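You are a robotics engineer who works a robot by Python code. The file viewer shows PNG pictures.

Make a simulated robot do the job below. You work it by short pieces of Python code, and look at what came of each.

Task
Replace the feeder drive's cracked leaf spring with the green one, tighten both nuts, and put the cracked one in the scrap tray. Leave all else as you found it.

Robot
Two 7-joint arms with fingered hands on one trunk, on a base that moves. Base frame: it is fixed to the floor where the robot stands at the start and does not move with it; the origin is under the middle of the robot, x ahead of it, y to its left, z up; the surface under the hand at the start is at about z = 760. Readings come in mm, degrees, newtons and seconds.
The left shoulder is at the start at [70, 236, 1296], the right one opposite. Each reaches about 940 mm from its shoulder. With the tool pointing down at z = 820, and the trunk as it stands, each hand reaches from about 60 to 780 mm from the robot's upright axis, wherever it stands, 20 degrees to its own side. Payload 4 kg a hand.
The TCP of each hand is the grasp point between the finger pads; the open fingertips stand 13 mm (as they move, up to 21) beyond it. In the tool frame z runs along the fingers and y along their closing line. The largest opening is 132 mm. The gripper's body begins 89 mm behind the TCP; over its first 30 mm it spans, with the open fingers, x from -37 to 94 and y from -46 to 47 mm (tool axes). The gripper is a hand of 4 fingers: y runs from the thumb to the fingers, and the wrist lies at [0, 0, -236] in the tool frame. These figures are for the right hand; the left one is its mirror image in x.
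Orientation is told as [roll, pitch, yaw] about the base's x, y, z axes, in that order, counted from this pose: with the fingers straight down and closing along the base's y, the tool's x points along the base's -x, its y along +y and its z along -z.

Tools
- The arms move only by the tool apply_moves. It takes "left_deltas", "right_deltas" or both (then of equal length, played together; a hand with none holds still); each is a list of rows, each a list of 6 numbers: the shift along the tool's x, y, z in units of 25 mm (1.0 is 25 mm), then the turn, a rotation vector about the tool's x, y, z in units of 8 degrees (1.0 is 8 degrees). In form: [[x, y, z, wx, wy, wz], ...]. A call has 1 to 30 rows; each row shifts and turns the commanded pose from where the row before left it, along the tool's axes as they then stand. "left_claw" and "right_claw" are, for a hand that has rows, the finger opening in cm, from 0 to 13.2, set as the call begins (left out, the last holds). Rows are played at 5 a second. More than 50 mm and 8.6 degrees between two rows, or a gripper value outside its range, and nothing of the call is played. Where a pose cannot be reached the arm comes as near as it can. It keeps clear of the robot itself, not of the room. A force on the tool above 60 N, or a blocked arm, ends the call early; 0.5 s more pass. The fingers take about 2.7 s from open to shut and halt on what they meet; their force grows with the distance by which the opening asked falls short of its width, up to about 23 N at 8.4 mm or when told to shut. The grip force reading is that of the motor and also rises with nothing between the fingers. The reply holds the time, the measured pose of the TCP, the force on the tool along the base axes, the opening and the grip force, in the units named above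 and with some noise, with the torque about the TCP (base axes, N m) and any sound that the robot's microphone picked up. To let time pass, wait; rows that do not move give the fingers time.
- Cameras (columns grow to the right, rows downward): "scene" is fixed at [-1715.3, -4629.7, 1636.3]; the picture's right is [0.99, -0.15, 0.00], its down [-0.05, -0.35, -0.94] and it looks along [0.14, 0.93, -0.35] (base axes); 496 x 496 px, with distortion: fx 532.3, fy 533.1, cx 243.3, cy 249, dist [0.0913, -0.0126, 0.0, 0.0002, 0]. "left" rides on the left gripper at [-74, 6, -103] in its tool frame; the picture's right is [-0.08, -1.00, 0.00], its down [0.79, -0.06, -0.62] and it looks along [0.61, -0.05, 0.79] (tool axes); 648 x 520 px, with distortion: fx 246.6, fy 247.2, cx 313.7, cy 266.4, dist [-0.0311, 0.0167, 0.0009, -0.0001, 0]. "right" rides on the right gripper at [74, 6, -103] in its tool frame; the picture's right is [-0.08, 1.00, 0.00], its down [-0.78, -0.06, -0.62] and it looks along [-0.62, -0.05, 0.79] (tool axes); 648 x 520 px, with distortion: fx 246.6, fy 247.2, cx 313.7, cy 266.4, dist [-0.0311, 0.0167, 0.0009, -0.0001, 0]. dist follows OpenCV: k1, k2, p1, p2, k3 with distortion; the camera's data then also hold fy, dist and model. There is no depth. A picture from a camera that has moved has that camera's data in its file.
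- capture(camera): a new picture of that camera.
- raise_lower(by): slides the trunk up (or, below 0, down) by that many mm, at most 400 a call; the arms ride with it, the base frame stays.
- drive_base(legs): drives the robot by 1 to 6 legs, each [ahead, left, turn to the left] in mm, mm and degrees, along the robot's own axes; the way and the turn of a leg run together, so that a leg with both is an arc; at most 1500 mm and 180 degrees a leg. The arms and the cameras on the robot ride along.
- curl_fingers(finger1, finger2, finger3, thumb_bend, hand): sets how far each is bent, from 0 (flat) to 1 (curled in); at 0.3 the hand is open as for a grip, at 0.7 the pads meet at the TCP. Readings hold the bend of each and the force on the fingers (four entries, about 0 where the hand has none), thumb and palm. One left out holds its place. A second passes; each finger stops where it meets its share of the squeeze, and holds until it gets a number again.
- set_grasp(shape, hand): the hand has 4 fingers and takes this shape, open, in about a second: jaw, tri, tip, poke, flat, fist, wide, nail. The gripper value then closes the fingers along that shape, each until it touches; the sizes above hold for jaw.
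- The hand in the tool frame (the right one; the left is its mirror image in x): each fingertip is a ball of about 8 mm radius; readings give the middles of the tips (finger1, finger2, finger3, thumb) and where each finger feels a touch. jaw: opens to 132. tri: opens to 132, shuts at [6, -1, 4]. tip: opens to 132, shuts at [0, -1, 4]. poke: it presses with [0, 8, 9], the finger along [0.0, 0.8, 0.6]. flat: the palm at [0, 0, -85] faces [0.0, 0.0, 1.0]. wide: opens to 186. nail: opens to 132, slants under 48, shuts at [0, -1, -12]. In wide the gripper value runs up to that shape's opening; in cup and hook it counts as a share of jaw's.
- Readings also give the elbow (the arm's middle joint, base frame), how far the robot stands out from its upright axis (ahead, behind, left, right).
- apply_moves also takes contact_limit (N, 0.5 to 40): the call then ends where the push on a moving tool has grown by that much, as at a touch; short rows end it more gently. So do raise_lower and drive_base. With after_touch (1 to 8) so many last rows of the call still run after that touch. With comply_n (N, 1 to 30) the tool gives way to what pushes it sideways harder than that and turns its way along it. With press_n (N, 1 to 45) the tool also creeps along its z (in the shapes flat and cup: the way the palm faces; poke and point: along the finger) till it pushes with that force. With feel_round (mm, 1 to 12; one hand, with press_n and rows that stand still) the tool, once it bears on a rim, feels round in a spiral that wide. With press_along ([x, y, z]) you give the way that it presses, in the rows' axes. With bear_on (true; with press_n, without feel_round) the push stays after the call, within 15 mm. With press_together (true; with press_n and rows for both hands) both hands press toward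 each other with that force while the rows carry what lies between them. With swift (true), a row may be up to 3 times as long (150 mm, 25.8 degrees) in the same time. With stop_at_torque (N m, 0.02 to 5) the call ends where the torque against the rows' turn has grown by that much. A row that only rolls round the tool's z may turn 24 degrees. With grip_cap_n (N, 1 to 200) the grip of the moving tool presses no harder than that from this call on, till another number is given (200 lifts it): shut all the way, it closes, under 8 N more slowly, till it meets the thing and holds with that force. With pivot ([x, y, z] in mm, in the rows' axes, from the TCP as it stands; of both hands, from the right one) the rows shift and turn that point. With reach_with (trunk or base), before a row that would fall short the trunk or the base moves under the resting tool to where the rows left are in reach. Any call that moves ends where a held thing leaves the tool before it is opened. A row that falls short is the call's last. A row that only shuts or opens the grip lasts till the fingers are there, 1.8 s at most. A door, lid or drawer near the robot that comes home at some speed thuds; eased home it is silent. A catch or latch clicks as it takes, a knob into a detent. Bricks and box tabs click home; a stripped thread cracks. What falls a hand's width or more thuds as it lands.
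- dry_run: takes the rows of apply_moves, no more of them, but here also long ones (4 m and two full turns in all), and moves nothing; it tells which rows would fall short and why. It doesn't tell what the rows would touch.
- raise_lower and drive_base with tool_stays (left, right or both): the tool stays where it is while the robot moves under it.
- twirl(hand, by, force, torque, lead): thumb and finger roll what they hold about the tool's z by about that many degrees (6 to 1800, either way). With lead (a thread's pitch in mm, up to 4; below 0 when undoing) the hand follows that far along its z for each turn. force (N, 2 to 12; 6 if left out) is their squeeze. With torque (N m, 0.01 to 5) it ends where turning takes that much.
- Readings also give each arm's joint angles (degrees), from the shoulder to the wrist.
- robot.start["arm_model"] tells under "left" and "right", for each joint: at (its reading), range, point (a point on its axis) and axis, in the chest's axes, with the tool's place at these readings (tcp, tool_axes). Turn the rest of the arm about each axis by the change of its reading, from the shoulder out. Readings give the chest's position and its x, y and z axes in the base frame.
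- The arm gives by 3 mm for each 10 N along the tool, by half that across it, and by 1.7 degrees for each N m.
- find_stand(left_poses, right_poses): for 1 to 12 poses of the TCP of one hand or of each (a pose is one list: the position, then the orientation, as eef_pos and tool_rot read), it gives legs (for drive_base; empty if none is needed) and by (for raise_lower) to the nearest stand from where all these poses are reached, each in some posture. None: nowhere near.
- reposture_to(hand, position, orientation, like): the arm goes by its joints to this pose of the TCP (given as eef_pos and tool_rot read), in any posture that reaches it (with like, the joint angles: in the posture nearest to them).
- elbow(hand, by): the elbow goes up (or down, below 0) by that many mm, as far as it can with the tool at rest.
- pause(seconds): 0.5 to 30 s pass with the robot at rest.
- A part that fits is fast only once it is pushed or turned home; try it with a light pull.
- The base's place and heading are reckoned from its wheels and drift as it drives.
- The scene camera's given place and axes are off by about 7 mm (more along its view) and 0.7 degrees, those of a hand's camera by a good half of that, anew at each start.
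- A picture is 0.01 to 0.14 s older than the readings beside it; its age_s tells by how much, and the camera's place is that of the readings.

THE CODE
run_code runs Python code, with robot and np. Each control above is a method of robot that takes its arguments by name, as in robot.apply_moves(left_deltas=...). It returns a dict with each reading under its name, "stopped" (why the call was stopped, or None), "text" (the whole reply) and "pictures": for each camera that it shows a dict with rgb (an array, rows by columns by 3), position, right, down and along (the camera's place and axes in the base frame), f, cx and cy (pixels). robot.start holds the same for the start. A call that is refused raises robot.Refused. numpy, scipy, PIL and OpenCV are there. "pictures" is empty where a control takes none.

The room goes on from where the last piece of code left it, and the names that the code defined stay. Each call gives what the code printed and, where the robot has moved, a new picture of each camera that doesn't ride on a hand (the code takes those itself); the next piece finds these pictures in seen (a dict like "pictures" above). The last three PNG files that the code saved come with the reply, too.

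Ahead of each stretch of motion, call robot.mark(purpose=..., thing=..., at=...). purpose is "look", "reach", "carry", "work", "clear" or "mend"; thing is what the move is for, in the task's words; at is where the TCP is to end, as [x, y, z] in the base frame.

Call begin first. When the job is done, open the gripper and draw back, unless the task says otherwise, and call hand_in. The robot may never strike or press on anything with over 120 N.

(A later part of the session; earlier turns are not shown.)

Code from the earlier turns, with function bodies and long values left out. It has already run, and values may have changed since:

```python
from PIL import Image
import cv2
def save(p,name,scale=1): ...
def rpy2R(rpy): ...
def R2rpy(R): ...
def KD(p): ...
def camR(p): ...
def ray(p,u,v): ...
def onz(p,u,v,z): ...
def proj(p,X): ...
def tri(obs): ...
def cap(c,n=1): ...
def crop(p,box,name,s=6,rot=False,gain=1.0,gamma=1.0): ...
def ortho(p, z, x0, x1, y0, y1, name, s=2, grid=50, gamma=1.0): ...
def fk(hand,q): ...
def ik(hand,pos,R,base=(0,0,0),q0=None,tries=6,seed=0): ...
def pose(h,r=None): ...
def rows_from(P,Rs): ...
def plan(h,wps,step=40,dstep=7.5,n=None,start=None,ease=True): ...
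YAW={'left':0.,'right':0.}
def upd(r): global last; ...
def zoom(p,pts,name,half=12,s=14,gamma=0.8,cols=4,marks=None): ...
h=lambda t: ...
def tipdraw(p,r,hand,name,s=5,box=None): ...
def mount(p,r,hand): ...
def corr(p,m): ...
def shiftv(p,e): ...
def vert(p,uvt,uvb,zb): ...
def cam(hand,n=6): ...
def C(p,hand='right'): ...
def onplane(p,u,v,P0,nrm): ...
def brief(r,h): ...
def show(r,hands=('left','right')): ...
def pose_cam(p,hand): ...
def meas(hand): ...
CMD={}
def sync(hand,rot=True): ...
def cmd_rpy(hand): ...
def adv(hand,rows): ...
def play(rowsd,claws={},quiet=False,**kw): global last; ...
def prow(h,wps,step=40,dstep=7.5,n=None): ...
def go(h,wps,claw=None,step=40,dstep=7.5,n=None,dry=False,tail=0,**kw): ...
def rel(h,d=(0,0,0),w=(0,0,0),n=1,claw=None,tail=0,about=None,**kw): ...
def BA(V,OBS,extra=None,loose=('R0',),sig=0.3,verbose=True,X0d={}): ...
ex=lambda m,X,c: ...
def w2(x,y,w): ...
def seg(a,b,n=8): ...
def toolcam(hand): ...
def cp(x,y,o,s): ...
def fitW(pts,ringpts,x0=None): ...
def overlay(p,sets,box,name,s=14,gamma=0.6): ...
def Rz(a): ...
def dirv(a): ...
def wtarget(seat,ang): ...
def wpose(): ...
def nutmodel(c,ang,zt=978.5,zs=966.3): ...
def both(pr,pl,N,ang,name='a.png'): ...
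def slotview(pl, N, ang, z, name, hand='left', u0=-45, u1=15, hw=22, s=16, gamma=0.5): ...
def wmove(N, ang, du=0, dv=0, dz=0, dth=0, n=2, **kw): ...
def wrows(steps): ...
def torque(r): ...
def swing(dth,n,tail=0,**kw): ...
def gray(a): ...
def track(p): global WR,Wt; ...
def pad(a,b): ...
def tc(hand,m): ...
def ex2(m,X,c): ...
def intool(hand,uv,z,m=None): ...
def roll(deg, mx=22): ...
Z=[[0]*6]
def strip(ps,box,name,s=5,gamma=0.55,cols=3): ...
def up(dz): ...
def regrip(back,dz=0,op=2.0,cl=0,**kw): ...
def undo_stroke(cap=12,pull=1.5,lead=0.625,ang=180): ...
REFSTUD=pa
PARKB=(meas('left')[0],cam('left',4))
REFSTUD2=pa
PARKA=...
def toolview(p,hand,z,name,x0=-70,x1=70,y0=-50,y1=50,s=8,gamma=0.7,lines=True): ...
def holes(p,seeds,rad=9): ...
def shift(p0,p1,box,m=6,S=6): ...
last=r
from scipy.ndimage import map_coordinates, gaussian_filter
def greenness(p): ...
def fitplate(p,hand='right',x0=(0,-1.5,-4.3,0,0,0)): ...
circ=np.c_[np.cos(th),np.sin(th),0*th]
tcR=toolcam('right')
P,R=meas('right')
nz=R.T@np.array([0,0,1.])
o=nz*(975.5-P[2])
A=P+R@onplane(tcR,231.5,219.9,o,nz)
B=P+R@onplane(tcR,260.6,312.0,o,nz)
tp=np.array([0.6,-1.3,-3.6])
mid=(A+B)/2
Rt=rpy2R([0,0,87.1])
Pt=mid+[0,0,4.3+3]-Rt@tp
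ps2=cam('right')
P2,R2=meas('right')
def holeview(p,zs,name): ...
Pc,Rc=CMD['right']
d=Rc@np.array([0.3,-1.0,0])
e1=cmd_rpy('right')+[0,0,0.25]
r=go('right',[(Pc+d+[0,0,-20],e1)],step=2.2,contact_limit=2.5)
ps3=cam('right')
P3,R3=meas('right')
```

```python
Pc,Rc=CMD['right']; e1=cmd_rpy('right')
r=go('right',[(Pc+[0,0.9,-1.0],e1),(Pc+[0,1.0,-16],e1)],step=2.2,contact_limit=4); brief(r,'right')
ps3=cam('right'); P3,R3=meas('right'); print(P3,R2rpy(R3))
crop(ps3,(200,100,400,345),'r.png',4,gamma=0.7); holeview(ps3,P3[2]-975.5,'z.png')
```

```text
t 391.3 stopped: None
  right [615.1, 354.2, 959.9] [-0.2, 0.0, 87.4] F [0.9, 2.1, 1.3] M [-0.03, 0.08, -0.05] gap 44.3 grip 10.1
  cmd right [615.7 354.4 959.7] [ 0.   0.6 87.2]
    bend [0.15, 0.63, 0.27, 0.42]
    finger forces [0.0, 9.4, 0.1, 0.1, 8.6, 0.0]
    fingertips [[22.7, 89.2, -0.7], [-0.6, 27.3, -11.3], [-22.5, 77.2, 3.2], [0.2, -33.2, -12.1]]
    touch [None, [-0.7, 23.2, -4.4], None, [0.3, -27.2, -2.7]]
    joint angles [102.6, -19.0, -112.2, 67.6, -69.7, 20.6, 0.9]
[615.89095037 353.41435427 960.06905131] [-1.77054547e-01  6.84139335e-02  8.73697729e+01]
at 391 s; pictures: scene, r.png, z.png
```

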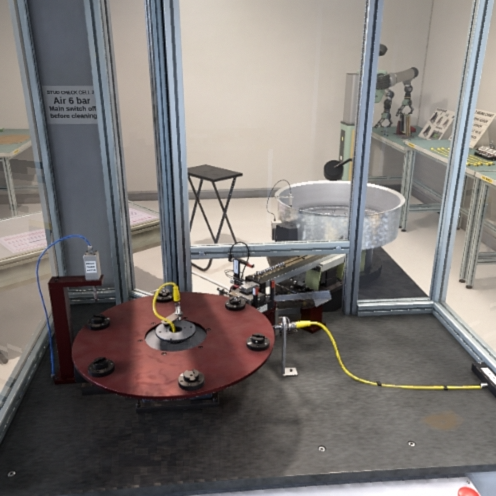

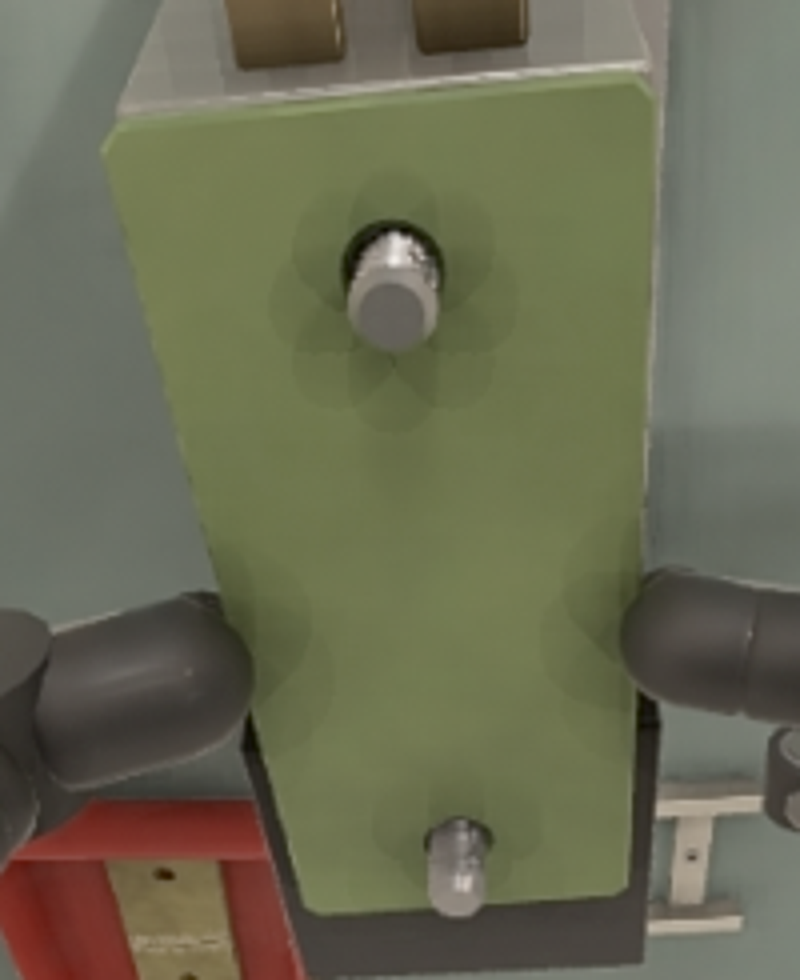

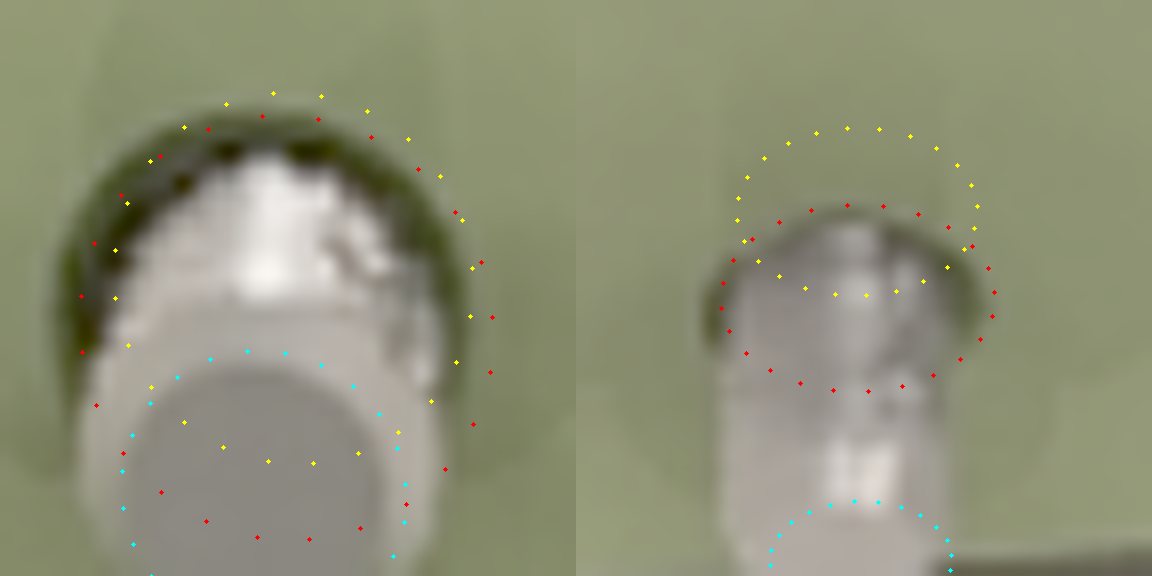

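```python
robot.mark(purpose='clear',thing='green leaf spring',at=[523,21,835])
r=play({'right':Z*2},{'right':5.8},quiet=True); print(r['stopped'],r['right_finger_gap'])
Pc,Rc=CMD['right']
r=go('right',[(Pc+[0,0,25],[0,0,87]),([605,325,1005],[0,0,90])],step=18,quiet=True); print(r['stopped'])
ps4=cam('right'); crop(ps4,(160,100,480,400),'r.png',3,gamma=0.7)
wp=[([550,150,985],[0,0,160]),([523,21,835],[0,0,232])]
go('right',wp,dstep=8,dry=True)
pl=cam('left'); crop(pl,(220,120,420,330),'l.png',4,gamma=0.6)
strip([PARKB[1],PARKA[1],REFSTUD,REFSTUD2],(270,215,370,315),'s.png',s=5,cols=2)
```

```text
None 57.8
None
19 every row is in reach
right fingertips at the last pose, as now bent (base frame): [[616.0, -21.0, 841.0], [553.0, -1.0, 836.0], [588.0, -58.0, 842.0], [493.0, 46.0, 838.0]]
at 395 s; pictures: scene, r.png, l.png, s.png
```

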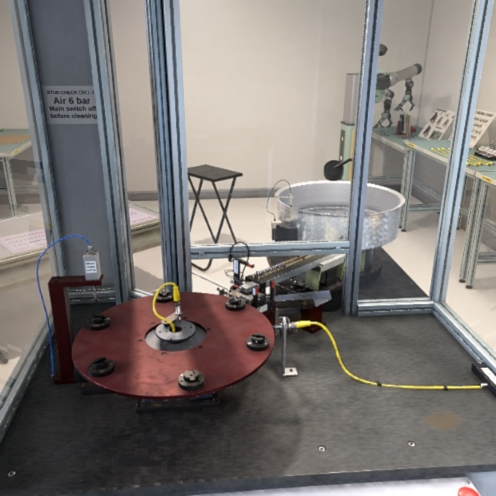

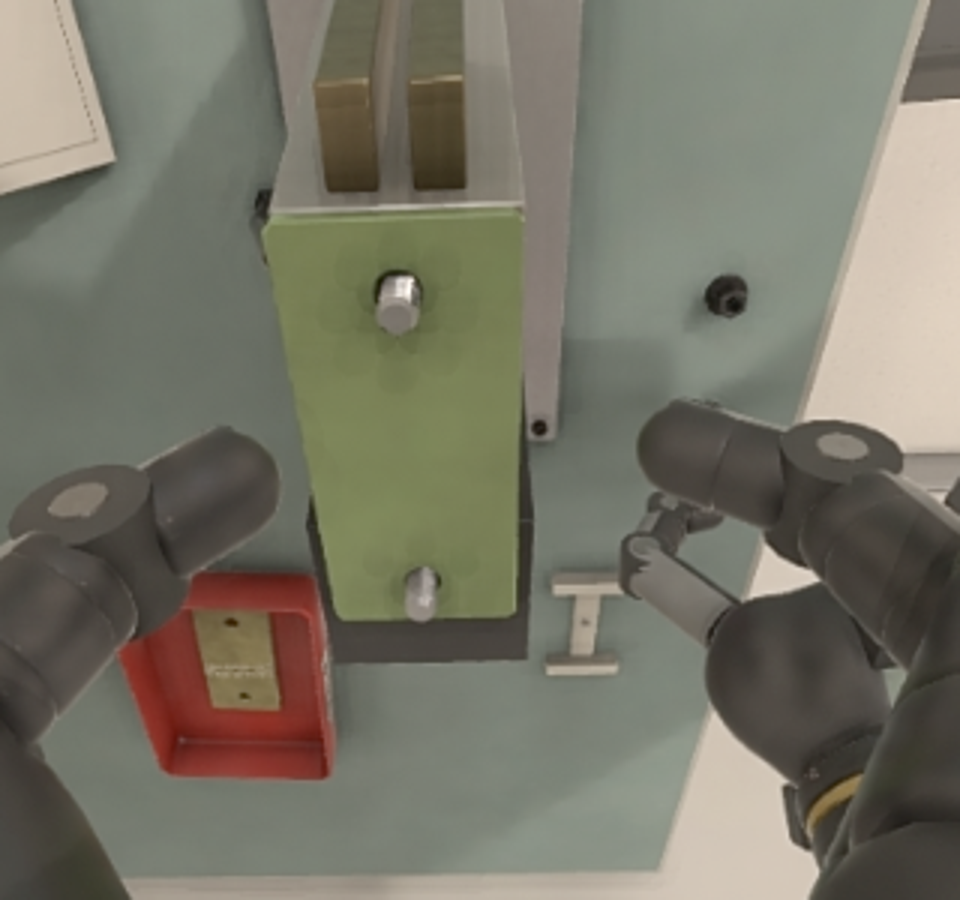

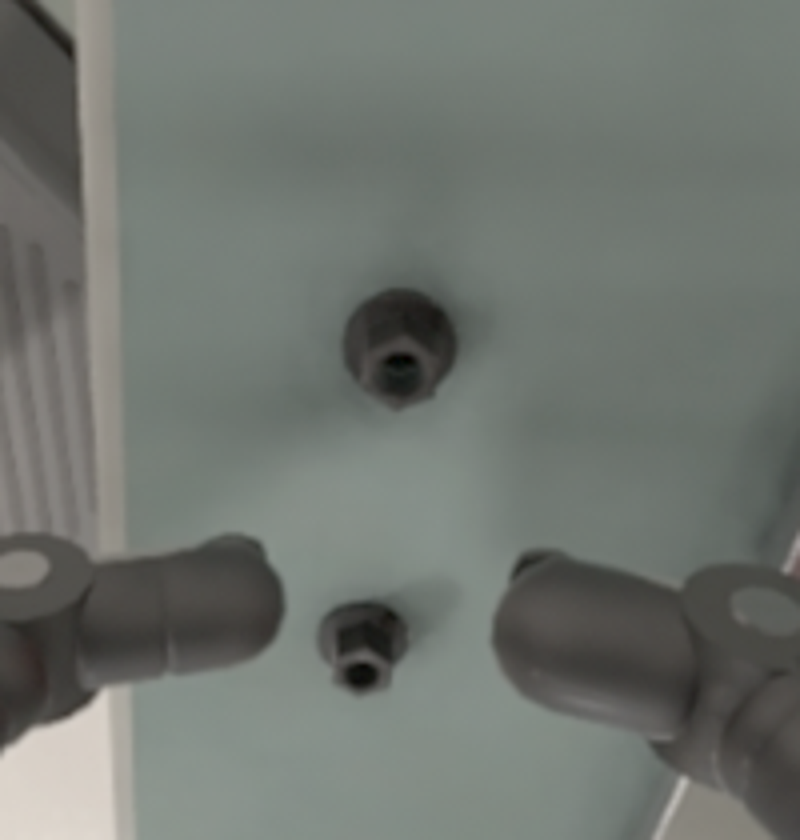

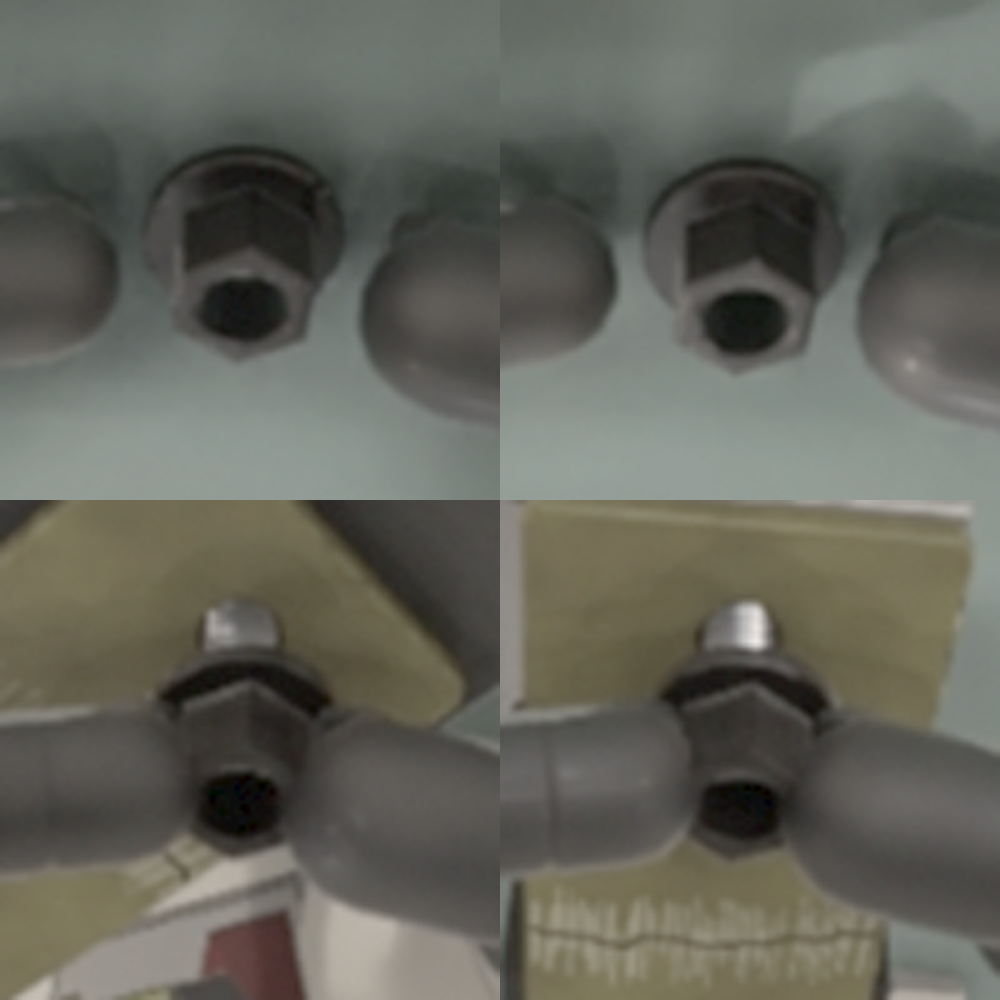

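```python
robot.mark(purpose='reach',thing='far nut',at=[479.5,481.8,760])
c=C(pl,'left'); print(onz(c,220+399/4-.5,120+374/4-.5,772).round(1),onz(c,220+362/4-.5,120+672/4-.5,772).round(1))
sync('left',rot=False); print(CMD['left'][0])
rR=prow('right',wp,dstep=8); rL=prow('left',[([479.5,481.8,763],[0,0,90])],step=10)
r=play({'right':rR,'left':[[0]*6]*(len(rR)-len(rL))+rL})
pl=cam('left')
def nutcmp(p,refs,name='s.png'): strip([p]+refs,(270,215,370,315),name,s=6,cols=2)
nutcmp(pl,[PARKB[1]])
print(shift(PARKB[1],pl,(300,243,340,289),m=10))
```

```text
[480.7 479.3 772. ] [479.  408.7 772. ]
[479.25431264 479.82793074 827.19562629]
t 399.2 stopped: None
  right [523.9, 20.2, 833.0] [-0.2, 0.1, -127.7] F [-0.3, -0.5, 0.0] M [-0.05, 0.0, -0.01] gap 57.8 grip 0.1
  left [478.4, 482.4, 762.8] [0.1, -0.2, 89.7] F [-0.6, 1.0, 0.6] M [0.01, -0.01, 0.02] gap 25.0 grip 0.1
  cmd right [523.  21. 835.] [  0.   0. 232.]
  cmd left [479.5 481.8 763. ] [ 0.  0. 90.]
(2.83, -1.0, 0.98)
at 399 s; pictures: scene, s.png
```

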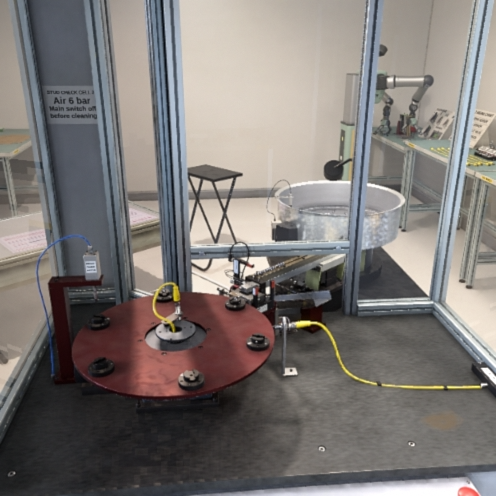

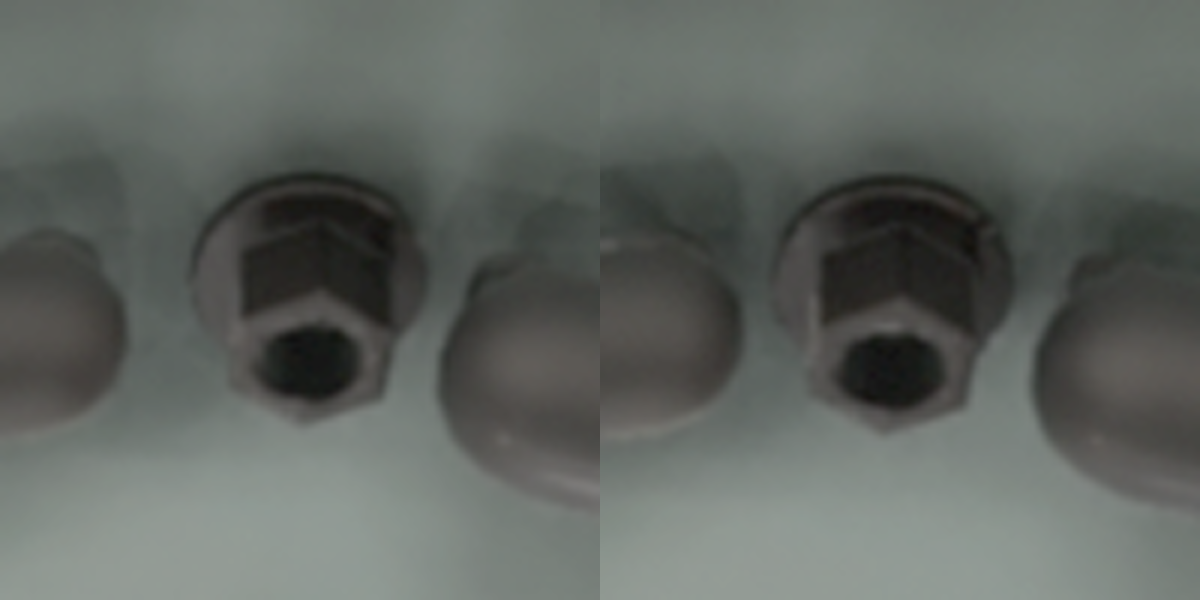

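```python
def bore(p,u,v,rad=13):
    # centre of the dark bore of a nut's top near (u,v)
    g=gaussian_filter(gray(p['rgb']).astype(float),0.6); u0,v0=int(round(u)),int(round(v))
    S=6; a=cv2.resize(g[v0-rad:v0+rad+1,u0-rad:u0+rad+1],None,fx=S,fy=S,interpolation=cv2.INTER_CUBIC)
    cy,cx=np.array(a.shape)//2; core=a[cy-12:cy+12,cx-12:cx+12].mean()
    from scipy.ndimage import label
    th=core+0.3*(np.percentile(a,70)-core)
    L,_=label(a<th); m=L==L[cy,cx]; ys,xs=np.nonzero(m)
    return np.array([u0-rad+(xs.mean()+.5)/S-.5,v0-rad+(ys.mean()+.5)/S-.5]),(np.ptp(xs)/S,np.ptp(ys)/S)
for nm,p,z,g in [('PARKB',PARKB[1],-12,(318,276)),('PARKA',PARKA[1],-12.4,(318,279)),('RS',REFSTUD,-12,(317,275)),('RS2',REFSTUD2,-12,(317,276)),('now',pl,-9.2,(321,275))]:
    uv,sz=bore(p,*g); print(nm,uv.round(1),np.round(sz,1),intool('left',uv,z).round(2))
print(last['left_fingertips'])
```

```text
PARKB [318.1 276.4] [16.7 12. ] [  1.06  -0.43 -12.  ]
PARKA [318.4 278.9] [16.2 12.3] [  2.26  -0.7  -12.4 ]
RS [317.4 275.6] [16.2 12.5] [  0.54  -0.04 -12.  ]
RS2 [318.3 276.4] [17.8 11.5] [  1.04  -0.52 -12.  ]
now [321.3 275.1] [15.7 12.2] [ 2.41 -2.18 -9.2 ]
[[-23.0, 101.1, -10.8], [0.1, 20.6, -10.6], [23.2, 102.8, -11.3], [-0.1, -22.5, -12.9]]
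at 399 s; pictures: none, as the robot has not moved
```

```python
Pc,Rc=CMD['left']
r=go('left',[(Pc+Rc@np.array([1.7,-1.5,2.8]),[0,0,90])],n=2,quiet=True); print(r['left_eef_pos'],r['left_contact_force'])
r=play({'left':Z},{'left':0},grip_cap_n=10); brief(r,'left')
robot.mark(purpose='carry',thing='far nut',at=[618.6,393.4,972])
r=play({'left':up(6)+up(10)+up(10)+Z}); brief(r,'left')
pl=cam('left'); nutcmp(pl,[REFSTUD]); print(bore(pl,317,276))
wp=[([490,478,880],[0,0,100]),([545,440,985],[0,0,120]),([612,397,992],[0,0,130]),([618.6,393.4,981],[0,0,130])]
go('left',wp,step=30,dry=True)
```

```text
[481.1, 481.7, 760.6] [0.1, -0.1, 0.8]
t 401.4 stopped: None
  left [481.2, 482.0, 760.6] [0.0, -0.2, 89.7] F [0.0, 0.0, -0.4] M [0.01, 0.03, 0.01] gap 9.8 grip 10.6
  > left_mean force: [-0.13, 0.1, 0.18]
  > right_mean force: [0.02, 0.26, -0.26]
  cmd left [481.  480.1 760.2] [ 0.  0. 90.]
    bend [0.13, 0.74, 0.1, 0.9]
    finger forces [0.1, 7.3, 0.0, 0.0, 7.3, 0.1]
    fingertips [[-23.1, 91.1, -2.9], [-0.2, 10.3, -11.8], [22.6, 93.9, -5.0], [-0.5, -14.9, -13.8]]
    touch [None, [0.3, 5.0, -11.3], None, [-0.2, -8.1, -13.5]]
    joint angles [74.5, 58.9, -116.3, 116.9, -56.8, -24.4, -37.8]
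t 402.5 stopped: None
  left [480.1, 480.5, 787.0] [0.0, -0.2, 89.7] F [-0.1, -0.3, -0.6] M [0.0, -0.03, -0.01] gap 8.9 grip 10.3
  cmd left [481.  480.1 786.2] [ 0.  0. 90.]
    bend [0.19, 0.74, 0.27, 0.9]
    finger forces [0.1, 7.6, 0.0, 0.0, 7.6, 0.0]
    fingertips [[-23.3, 83.2, 1.8], [-0.2, 10.3, -11.8], [23.0, 77.0, 4.2], [-0.5, -14.9, -13.8]]
    touch [None, [0.3, 4.2, -12.2], None, [-0.2, -8.8, -13.0]]
    joint angles [77.2, 60.6, -114.8, 120.5, -61.0, -23.2, -35.1]
(array([319.70114434, 277.24466688]), (np.float64(19.166666666666668), np.float64(12.333333333333334)))
12 every row is in reach
left fingertips at the last pose, as now bent (base frame): [[539.0, 357.0, 978.0], [609.0, 385.0, 992.0], [573.0, 325.0, 976.0], [629.0, 402.0, 993.0]]
at 402 s; pictures: scene, s.png
```

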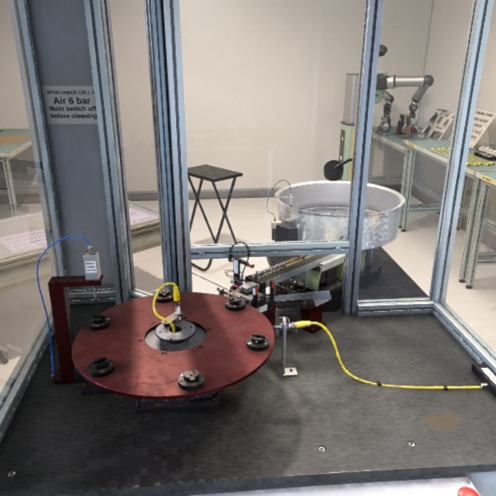

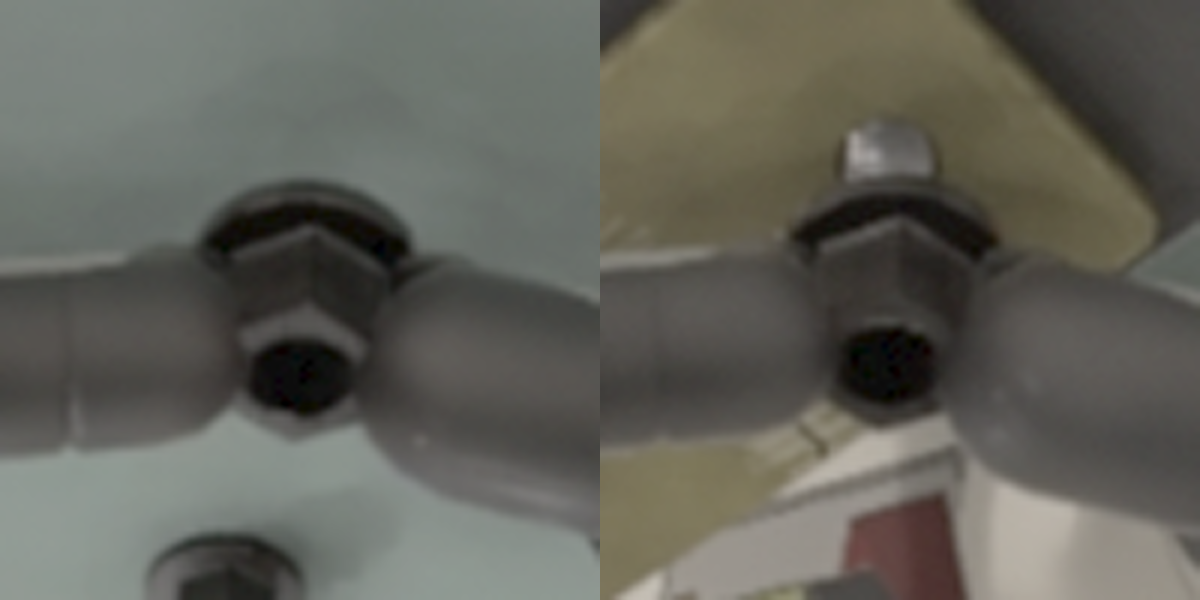

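```python
wp=[([490,478,880],[0,0,100]),([545,440,985],[0,0,120]),([608,398,994],[0,0,130]),([617.5,393.4,984],[0,0,130])]
r=go('left',wp,step=30,tail=1); brief(r,'left')
pl=cam('left'); strip([pl,REFSTUD],(280,210,360,300),'s.png',s=8,cols=2,gamma=0.6); print(bore(pl,319,277)); P,R=meas('left'); print(P,R2rpy(R)); print(pose_cam(REFSTUD,'left')[0])
```

```text
t 405.5 stopped: None
  left [615.2, 393.2, 982.7] [-0.2, -0.2, 129.7] F [0.4, -0.5, 0.0] M [0.0, 0.0, 0.01] gap 8.8 grip 10.2
  cmd left [617.5 393.4 984. ] [  0.  -0. 130.]
    bend [0.19, 0.74, 0.27, 0.9]
    finger forces [0.0, 7.6, 0.1, 0.0, 7.6, 0.1]
    fingertips [[-23.3, 83.2, 1.8], [0.4, 11.3, -11.8], [23.0, 77.0, 4.2], [-0.5, -14.9, -13.8]]
    touch [None, [0.0, 5.4, -12.4], None, [-0.6, -7.9, -12.9]]
    joint angles [111.0, 39.3, -117.6, 112.5, -71.4, 9.4, 20.3]
(array([319.69000655, 277.60665957]), (np.float64(16.666666666666668), np.float64(12.666666666666666)))
[615.27227712 393.07301845 982.48636817] [ -0.22569087  -0.27574941 129.6876955 ]
[619.29092471 392.74702691 982.39325638]
at 405 s; pictures: scene, s.png
```

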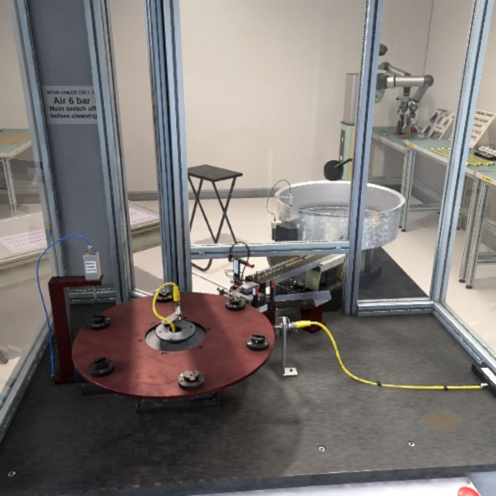

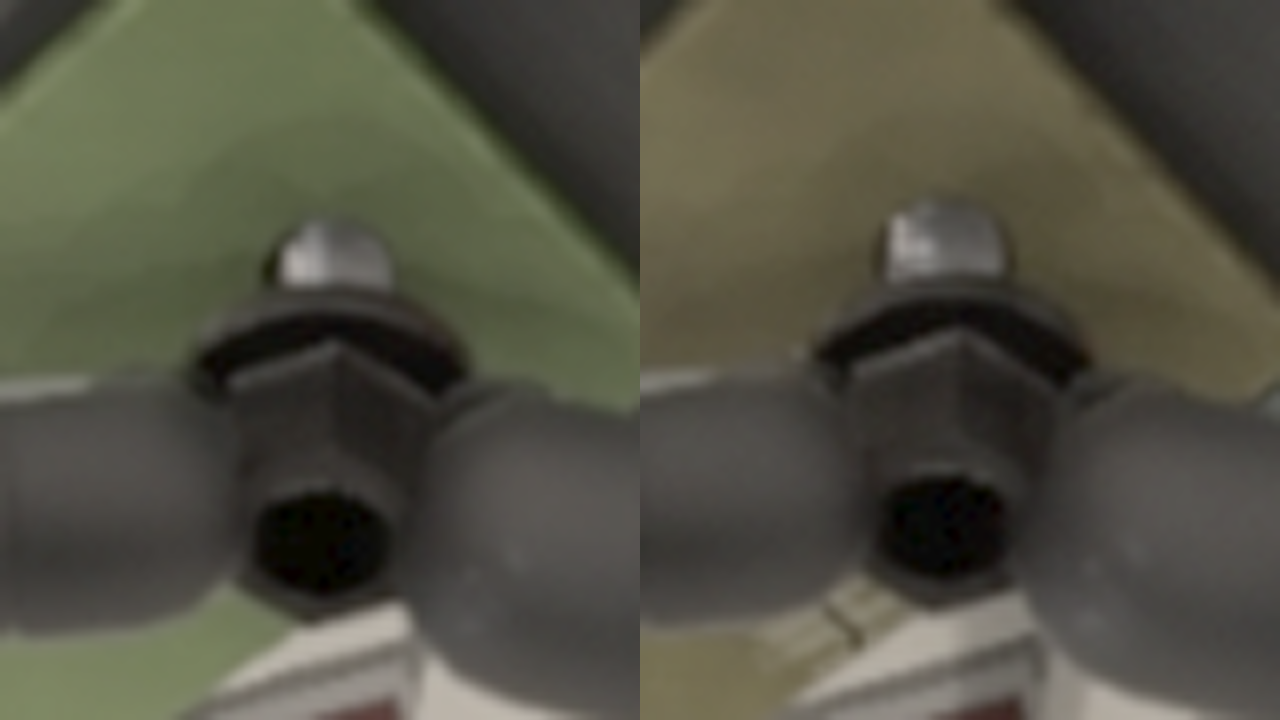

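```python
def z8(a,b,box=(280,210),s=8): return (box[0]+a/s-.5,box[1]+b/s-.5)
for nm,st,fl,bo,zz in [('now',(337,219),(332,288),(322,542),982.5),('ref',(307,200),(314,274),(305,526),982.0)]:
    print(nm,'stud',(intool('left',z8(*st),zz-965.0)+[4.2,0,0]).round(2),'flange',(intool('left',z8(*fl),0)+[10,0,0]).round(2),'bore',intool('left',z8(*bo),-12).round(2))
```

```text
now stud [ 1.01 -2.35 17.5 ] flange [ 1.21 -1.08  0.  ] bore [  1.5   -1.28 -12.  ]
ref stud [-0.65 -0.07 17.  ] flange [ 0.29  0.12 -0.  ] bore [  0.34  -0.14 -12.  ]
at 405 s; pictures: none, as the robot has not moved
```

```python
Pc,Rc=CMD['left']; d=Rc@np.array([0.3,-1.15,0])
r=go('left',[(Pc+d+[0,0,-3],[0,0,130])],n=1,quiet=True)
r=go('left',[(Pc+d+[0,0,-13],[0,0,130])],step=2.0,contact_limit=3,tail=2); brief(r,'left')
pl=cam('left'); strip([pl,REFSTUD],(280,210,360,300),'s.png',s=8,cols=2,gamma=0.6); print(bore(pl,319,277)); P,R=meas('left'); print(P,R2rpy(R))
```

```text
t 408.0 stopped: None
  left [618.6, 392.7, 970.3] [-0.3, -0.2, 129.7] F [-0.4, 1.4, 1.2] M [-0.04, 0.05, 0.0] gap 8.8 grip 9.4
  > left_mean force: [0.52, -0.3, 0.74]
  > right_mean force: [0.03, -0.39, -0.4]
  cmd left [618.6 393.9 971. ] [  0.   0. 130.]
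    bend [0.19, 0.74, 0.27, 0.56]
    finger forces [0.0, 8.7, 0.1, 0.0, 10.9, 0.1]
    fingertips [[-23.3, 83.2, 1.8], [-0.3, 9.3, -11.7], [23.0, 77.0, 4.2], [-0.5, -14.9, -13.8]]
    touch [None, [-0.6, 5.6, -8.9], None, [0.1, -7.4, -11.2]]
    joint angles [110.3, 38.7, -119.0, 111.8, -69.8, 8.5, 20.1]
(array([320.7029532 , 277.33188298]), (np.float64(16.833333333333332), np.float64(12.333333333333334)))
[617.92513882 393.10243243 970.2473413 ] [ -0.31674082  -0.23109068 129.68141645]
at 408 s; pictures: scene, s.png
```

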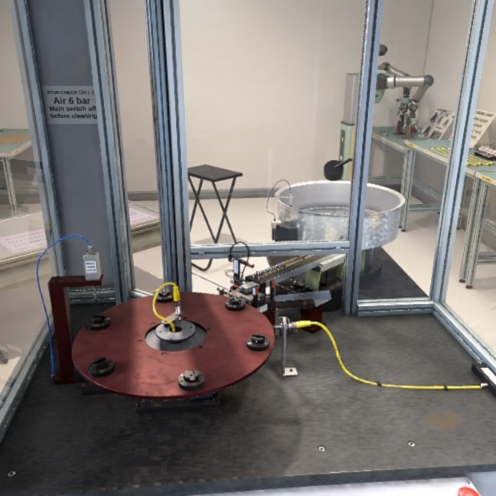

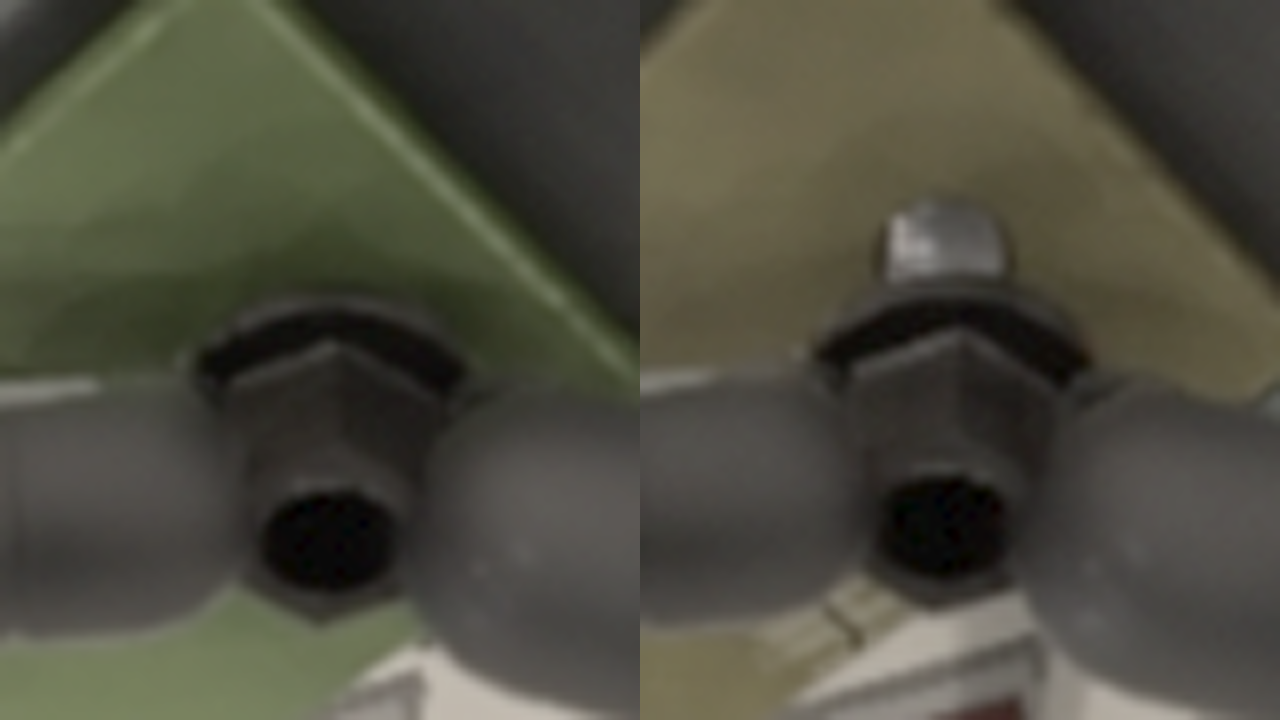

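```python
robot.mark(purpose='work',thing='far nut',at=[618.6,393.4,965])
P0,R0=CMD['left']
r=play({'left':roll(-180)+Z*2},press_n=2.5,pivot=[1.3,-1.4,0],stop_at_torque=0.15); brief(r,'left')
pl=cam('left'); crop(pl,(260,200,380,320),'s.png',6,gamma=0.6); print(bore(pl,319,277))
```

```text
t 410.6 stopped: None
  left [621.0, 394.0, 969.8] [0.1, 0.4, -50.4] F [-2.4, 3.7, 3.2] M [-0.05, -0.07, 0.01] gap 9.3 grip 10.5
  > left_mean force: [-2.08, 3.57, 2.58]
  > right_mean force: [0.12, -0.04, -0.06]
  cmd left [621.6 394.  970.1] [ -0.3   0.3 244.6]
    bend [0.19, 0.74, 0.27, 0.9]
    finger forces [0.0, 9.7, 0.0, 0.0, 10.4, 0.1]
    fingertips [[-23.3, 83.2, 1.8], [0.0, 11.0, -12.3], [23.0, 77.0, 4.2], [-0.5, -14.9, -13.8]]
    touch [None, [-1.4, 4.8, -8.5], None, [-0.1, -7.9, -11.9]]
    joint angles [118.6, 33.7, -131.7, 112.0, -59.1, 12.7, -157.4]
(array([320.35188934, 278.79161943]), (np.float64(19.166666666666668), np.float64(12.5)))
at 411 s; pictures: scene, s.png
```

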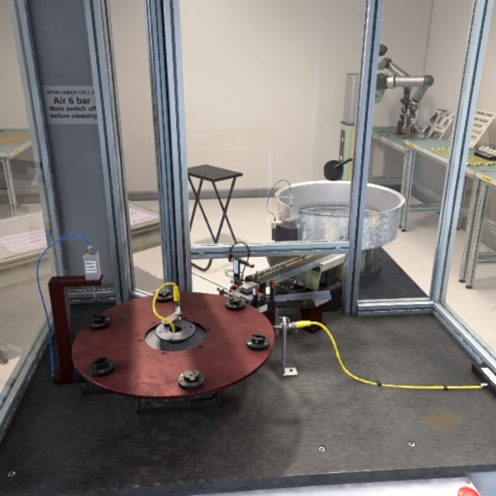

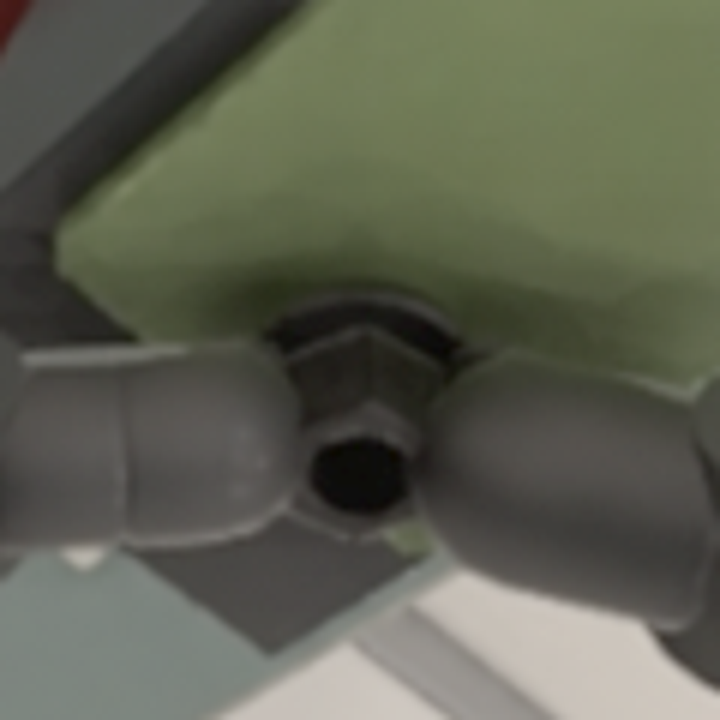

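```python
print(YAW, R2rpy(CMD['left'][1]), R2rpy(meas('left')[1]), R2rpy(pose_cam(pl,'left')[1]))
```

```text
{'left': np.float64(244.55954543239295), 'right': np.float64(232.00000000000003)} [  -0.34635006    0.31690294 -115.44045457] [  -0.34635006    0.31690294 -115.44045457] [-4.59370358e-01 -1.22815353e-01  1.79521692e+02]
at 411 s; pictures: none, as the robot has not moved
```

```python
R0=np.diag([-1.,1,-1]); YAW['left']=-50
P_,R_=meas('left'); print(P_,R2rpy(R_))
CMD['left']=(P_,rpy2R([0,0,-50])); print(cmd_rpy('left'),cmd_rpy('right'))
r=play({'left':[[0.5/25,0,-1.2/25,0,0,0]]+up(0.8)+Z*3}); brief(r,'left')
pl2=cam('left'); print(bore(pl2,319,277))
```

```text
[621.56445118 394.04911639 970.07009666] [  0.15060415   0.41540363 -50.43902877]
[  0.   0. -50.] [  0.   0. 232.]
t 411.7 stopped: None
  left [621.7, 392.9, 969.7] [0.2, 0.5, -50.6] F [-1.2, 2.0, -1.6] M [0.0, -0.02, 0.01] gap 8.9 grip 10.4
  > left_mean force: [-2.27, 1.44, -1.54]
  > right_mean force: [-0.09, 0.0, 0.18]
  cmd left [621.2 394.4 972.1] [  0.   0. -50.]
    bend [0.19, 0.74, 0.27, 0.89]
    finger forces [0.0, 8.0, 0.1, 0.0, 8.6, 0.1]
    fingertips [[-23.3, 83.2, 1.8], [0.0, 11.0, -12.3], [23.0, 77.0, 4.2], [-0.5, -14.9, -13.8]]
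    touch [None, [-0.5, 4.5, -10.5], None, [0.2, -7.5, -12.5]]
    joint angles [118.7, 33.7, -131.7, 112.1, -59.2, 12.9, -157.6]
(array([321.24817823, 277.85318304]), (np.float64(20.5), np.float64(12.333333333333334)))
at 412 s; pictures: scene
```

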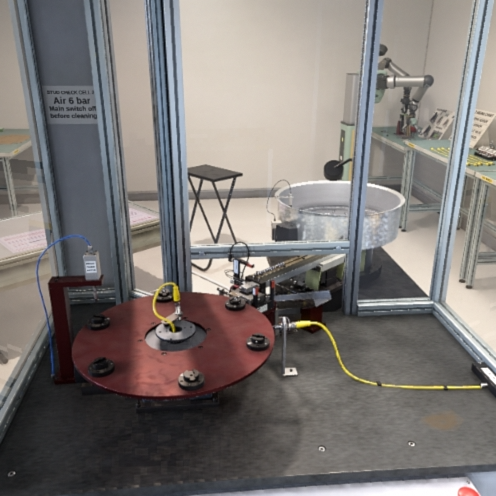

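```python
r=play({'left':Z},{'left':1.9},quiet=True); print(r['left_eef_pos'],r['left_finger_gap'],r['left_contact_force'])
pl=cam('left'); uv,sz=bore(pl,321,277); P_,R_=meas('left'); print(P_,uv,sz,[intool('left',uv,z).round(2) for z in (-12,-11,-10)])
crop(pl,(270,215,370,315),'s.png',7,gamma=0.6)
```

```text
[622.1, 393.3, 971.5] 19.3 [0.0, 0.4, 0.7]
[622.29547757 392.77117307 971.43648086] [320.48396377 278.8164402 ] (np.float64(16.5), np.float64(12.166666666666666)) [array([  2.46,  -1.73, -12.  ]), array([  3.32,  -1.83, -11.  ]), array([  4.18,  -1.93, -10.  ])]
at 413 s; pictures: scene, s.png
```

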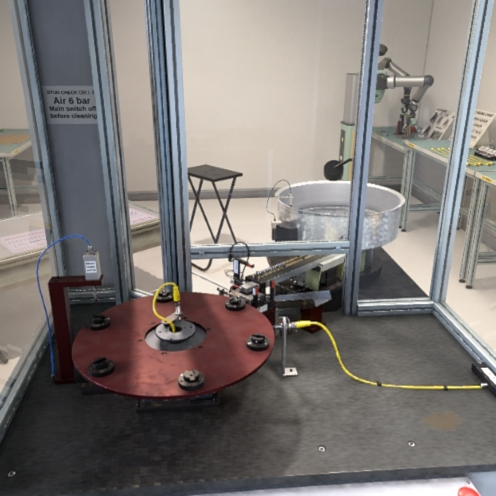

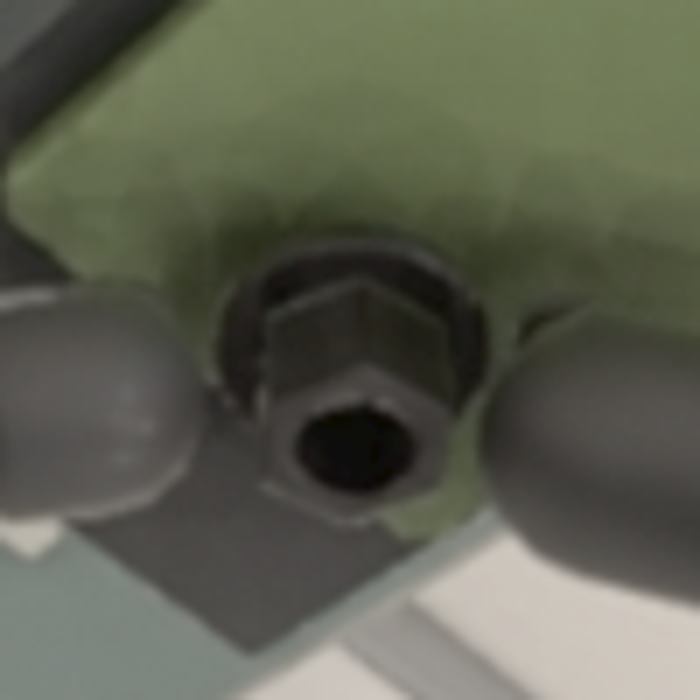

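```python
def sounds(r): return [l for l in r['text'].split('\n') if 'sound' in l or 'heard' in l]
def back(dx=0,dy=0,dz=0.3,ang=180):
    r=play({'left':[[dx/25,dy/25,dz/25,0,0,0]]+roll(ang)},quiet=True)
    if r['stopped']: print('STOP',r['stopped'])
    p=cam('left',3); uv,sz=bore(p,318,276); n=intool('left',uv,-11.8)
    print('  back: z',r['left_eef_pos'][2],'nut in tool',n.round(2),np.round(sz,1)); return p,n
def on_stroke(cap=12,ang=180,tq=0.12,pre=0.35):
    r=play({'left':Z},{'left':0},quiet=True,grip_cap_n=cap); g=r['left_finger_gap']
    r=play({'left':up(-pre)+roll(-ang)+Z},quiet=True,stop_at_torque=tq)
    print('t',r['time_s'],r['left_eef_pos'],'yaw',r['left_tool_rot'][2],'F',r['left_contact_force'],'M',r['left_moment'],'gap',g,r['left_finger_gap'],r.get('left_touch'),r['stopped'],sounds(r)); return r
def let(op=1.9):
    r=play({'left':Z},{'left':op},quiet=True); return r
p,n=back(2.6,-1.6,0.7)
r=on_stroke(); let(); p2=cam('left',3); print(intool('left',bore(p2,318,276)[0],-11.8))
strip([p,p2],(270,215,370,315),'s.png',s=6,cols=2,gamma=0.6)
```

```text
back: z 970.9 nut in tool [  1.02  -0.07 -11.8 ] [16.2 12. ]
t 419.9 [618.7, 392.6, 970.4] yaw -50.8 F [2.1, 1.1, -0.2] M [0.04, -0.05, 0.04] gap 9.2 8.4 [None, [-1.7, 7.0, -9.1], None, [-0.5, -5.8, -12.8]] None []
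[  0.52447732   0.90966612 -11.8       ]
at 421 s; pictures: scene, s.png
```

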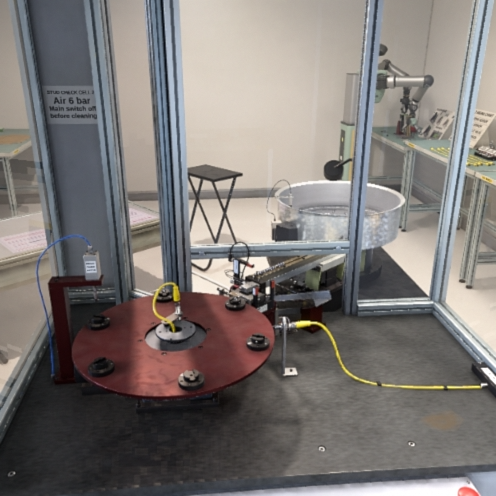

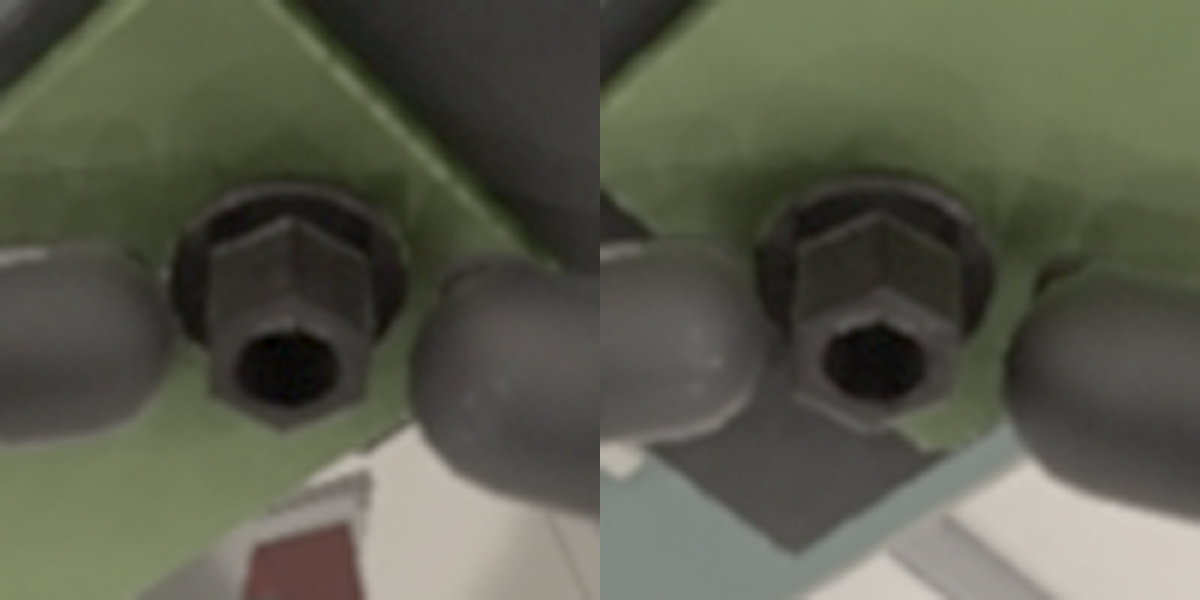

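```python
log=[]
for i in range(7):
    p,n=back(0,0.45 if i==0 else 0,0.275); log.append(p)
    r=on_stroke()
    if r['stopped']: break
    let()
p2=cam('left',3); print(intool('left',bore(p2,318,276)[0],-11.8))
strip(log+[p2],(280,225,360,305),'s.png',s=4,cols=4,gamma=0.6)
```

```text
back: z 969.4 nut in tool [  2.22   0.48 -11.8 ] [16.  12.5]
t 428.2 [619.7, 395.0, 970.0] yaw -50.7 F [3.3, 1.8, 0.4] M [0.09, -0.04, 0.02] gap 11.4 10.9 [None, [0.4, 9.1, -3.0], None, [0.9, -8.2, -13.6]] None []
  back: z 969.3 nut in tool [  1.33  -0.15 -11.8 ] [16.2 11.8]
t 437.2 [620.9, 395.1, 967.6] yaw -50.6 F [2.7, 1.9, 0.7] M [0.04, -0.03, -0.02] gap 11.9 11.2 [None, [-0.1, 9.3, -3.5], None, [-0.2, -8.4, -13.4]] None []
  back: z 969.3 nut in tool [  1.58   0.03 -11.8 ] [15.8 10.3]
t 445.4 [619.7, 394.0, 968.0] yaw -50.5 F [2.4, -0.9, 0.6] M [0.05, -0.03, -0.01] gap 8.7 7.9 [None, [-1.5, 6.6, -8.9], None, [0.1, -6.7, -12.6]] None []
  back: z 967.6 nut in tool [  2.59  -0.18 -11.8 ] [17.2 10.7]
t 453.6 [619.7, 393.9, 966.7] yaw -50.4 F [4.8, 0.4, 0.1] M [0.04, -0.03, 0.01] gap 11.0 10.4 [None, [-0.2, 8.3, -4.0], None, [1.2, -8.2, -12.7]] None []
  back: z 968.7 nut in tool [  2.9    0.17 -11.8 ] [18.7 11. ]
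t 462.7 [619.8, 393.2, 967.0] yaw -50.5 F [2.2, -0.5, -0.3] M [0.04, 0.0, 0.05] gap 9.0 7.9 [None, [-0.6, 6.1, -9.2], None, [0.4, -6.9, -13.0]] None []
  back: z 967.0 nut in tool [ -1.01  -0.09 -11.8 ] [26.8 21.2]
t 470.9 [618.8, 394.2, 967.0] yaw -50.7 F [3.0, -1.2, -0.1] M [0.02, -0.01, -0.02] gap 10.4 8.6 [None, [-0.8, 6.0, -9.1], None, [1.7, -6.7, -13.3]] None []
  back: z 966.0 nut in tool [  4.34  -0.62 -11.8 ] [26.8 20.8]
t 479.0 [620.8, 393.1, 965.8] yaw -50.4 F [3.5, 0.4, 0.2] M [-0.02, 0.01, 0.01] gap 8.8 7.7 [None, [-1.6, 6.2, -8.8], None, [1.1, -7.0, -12.6]] None []
[  0.1943441    0.24273673 -11.8       ]
at 481 s; pictures: scene, s.png
```

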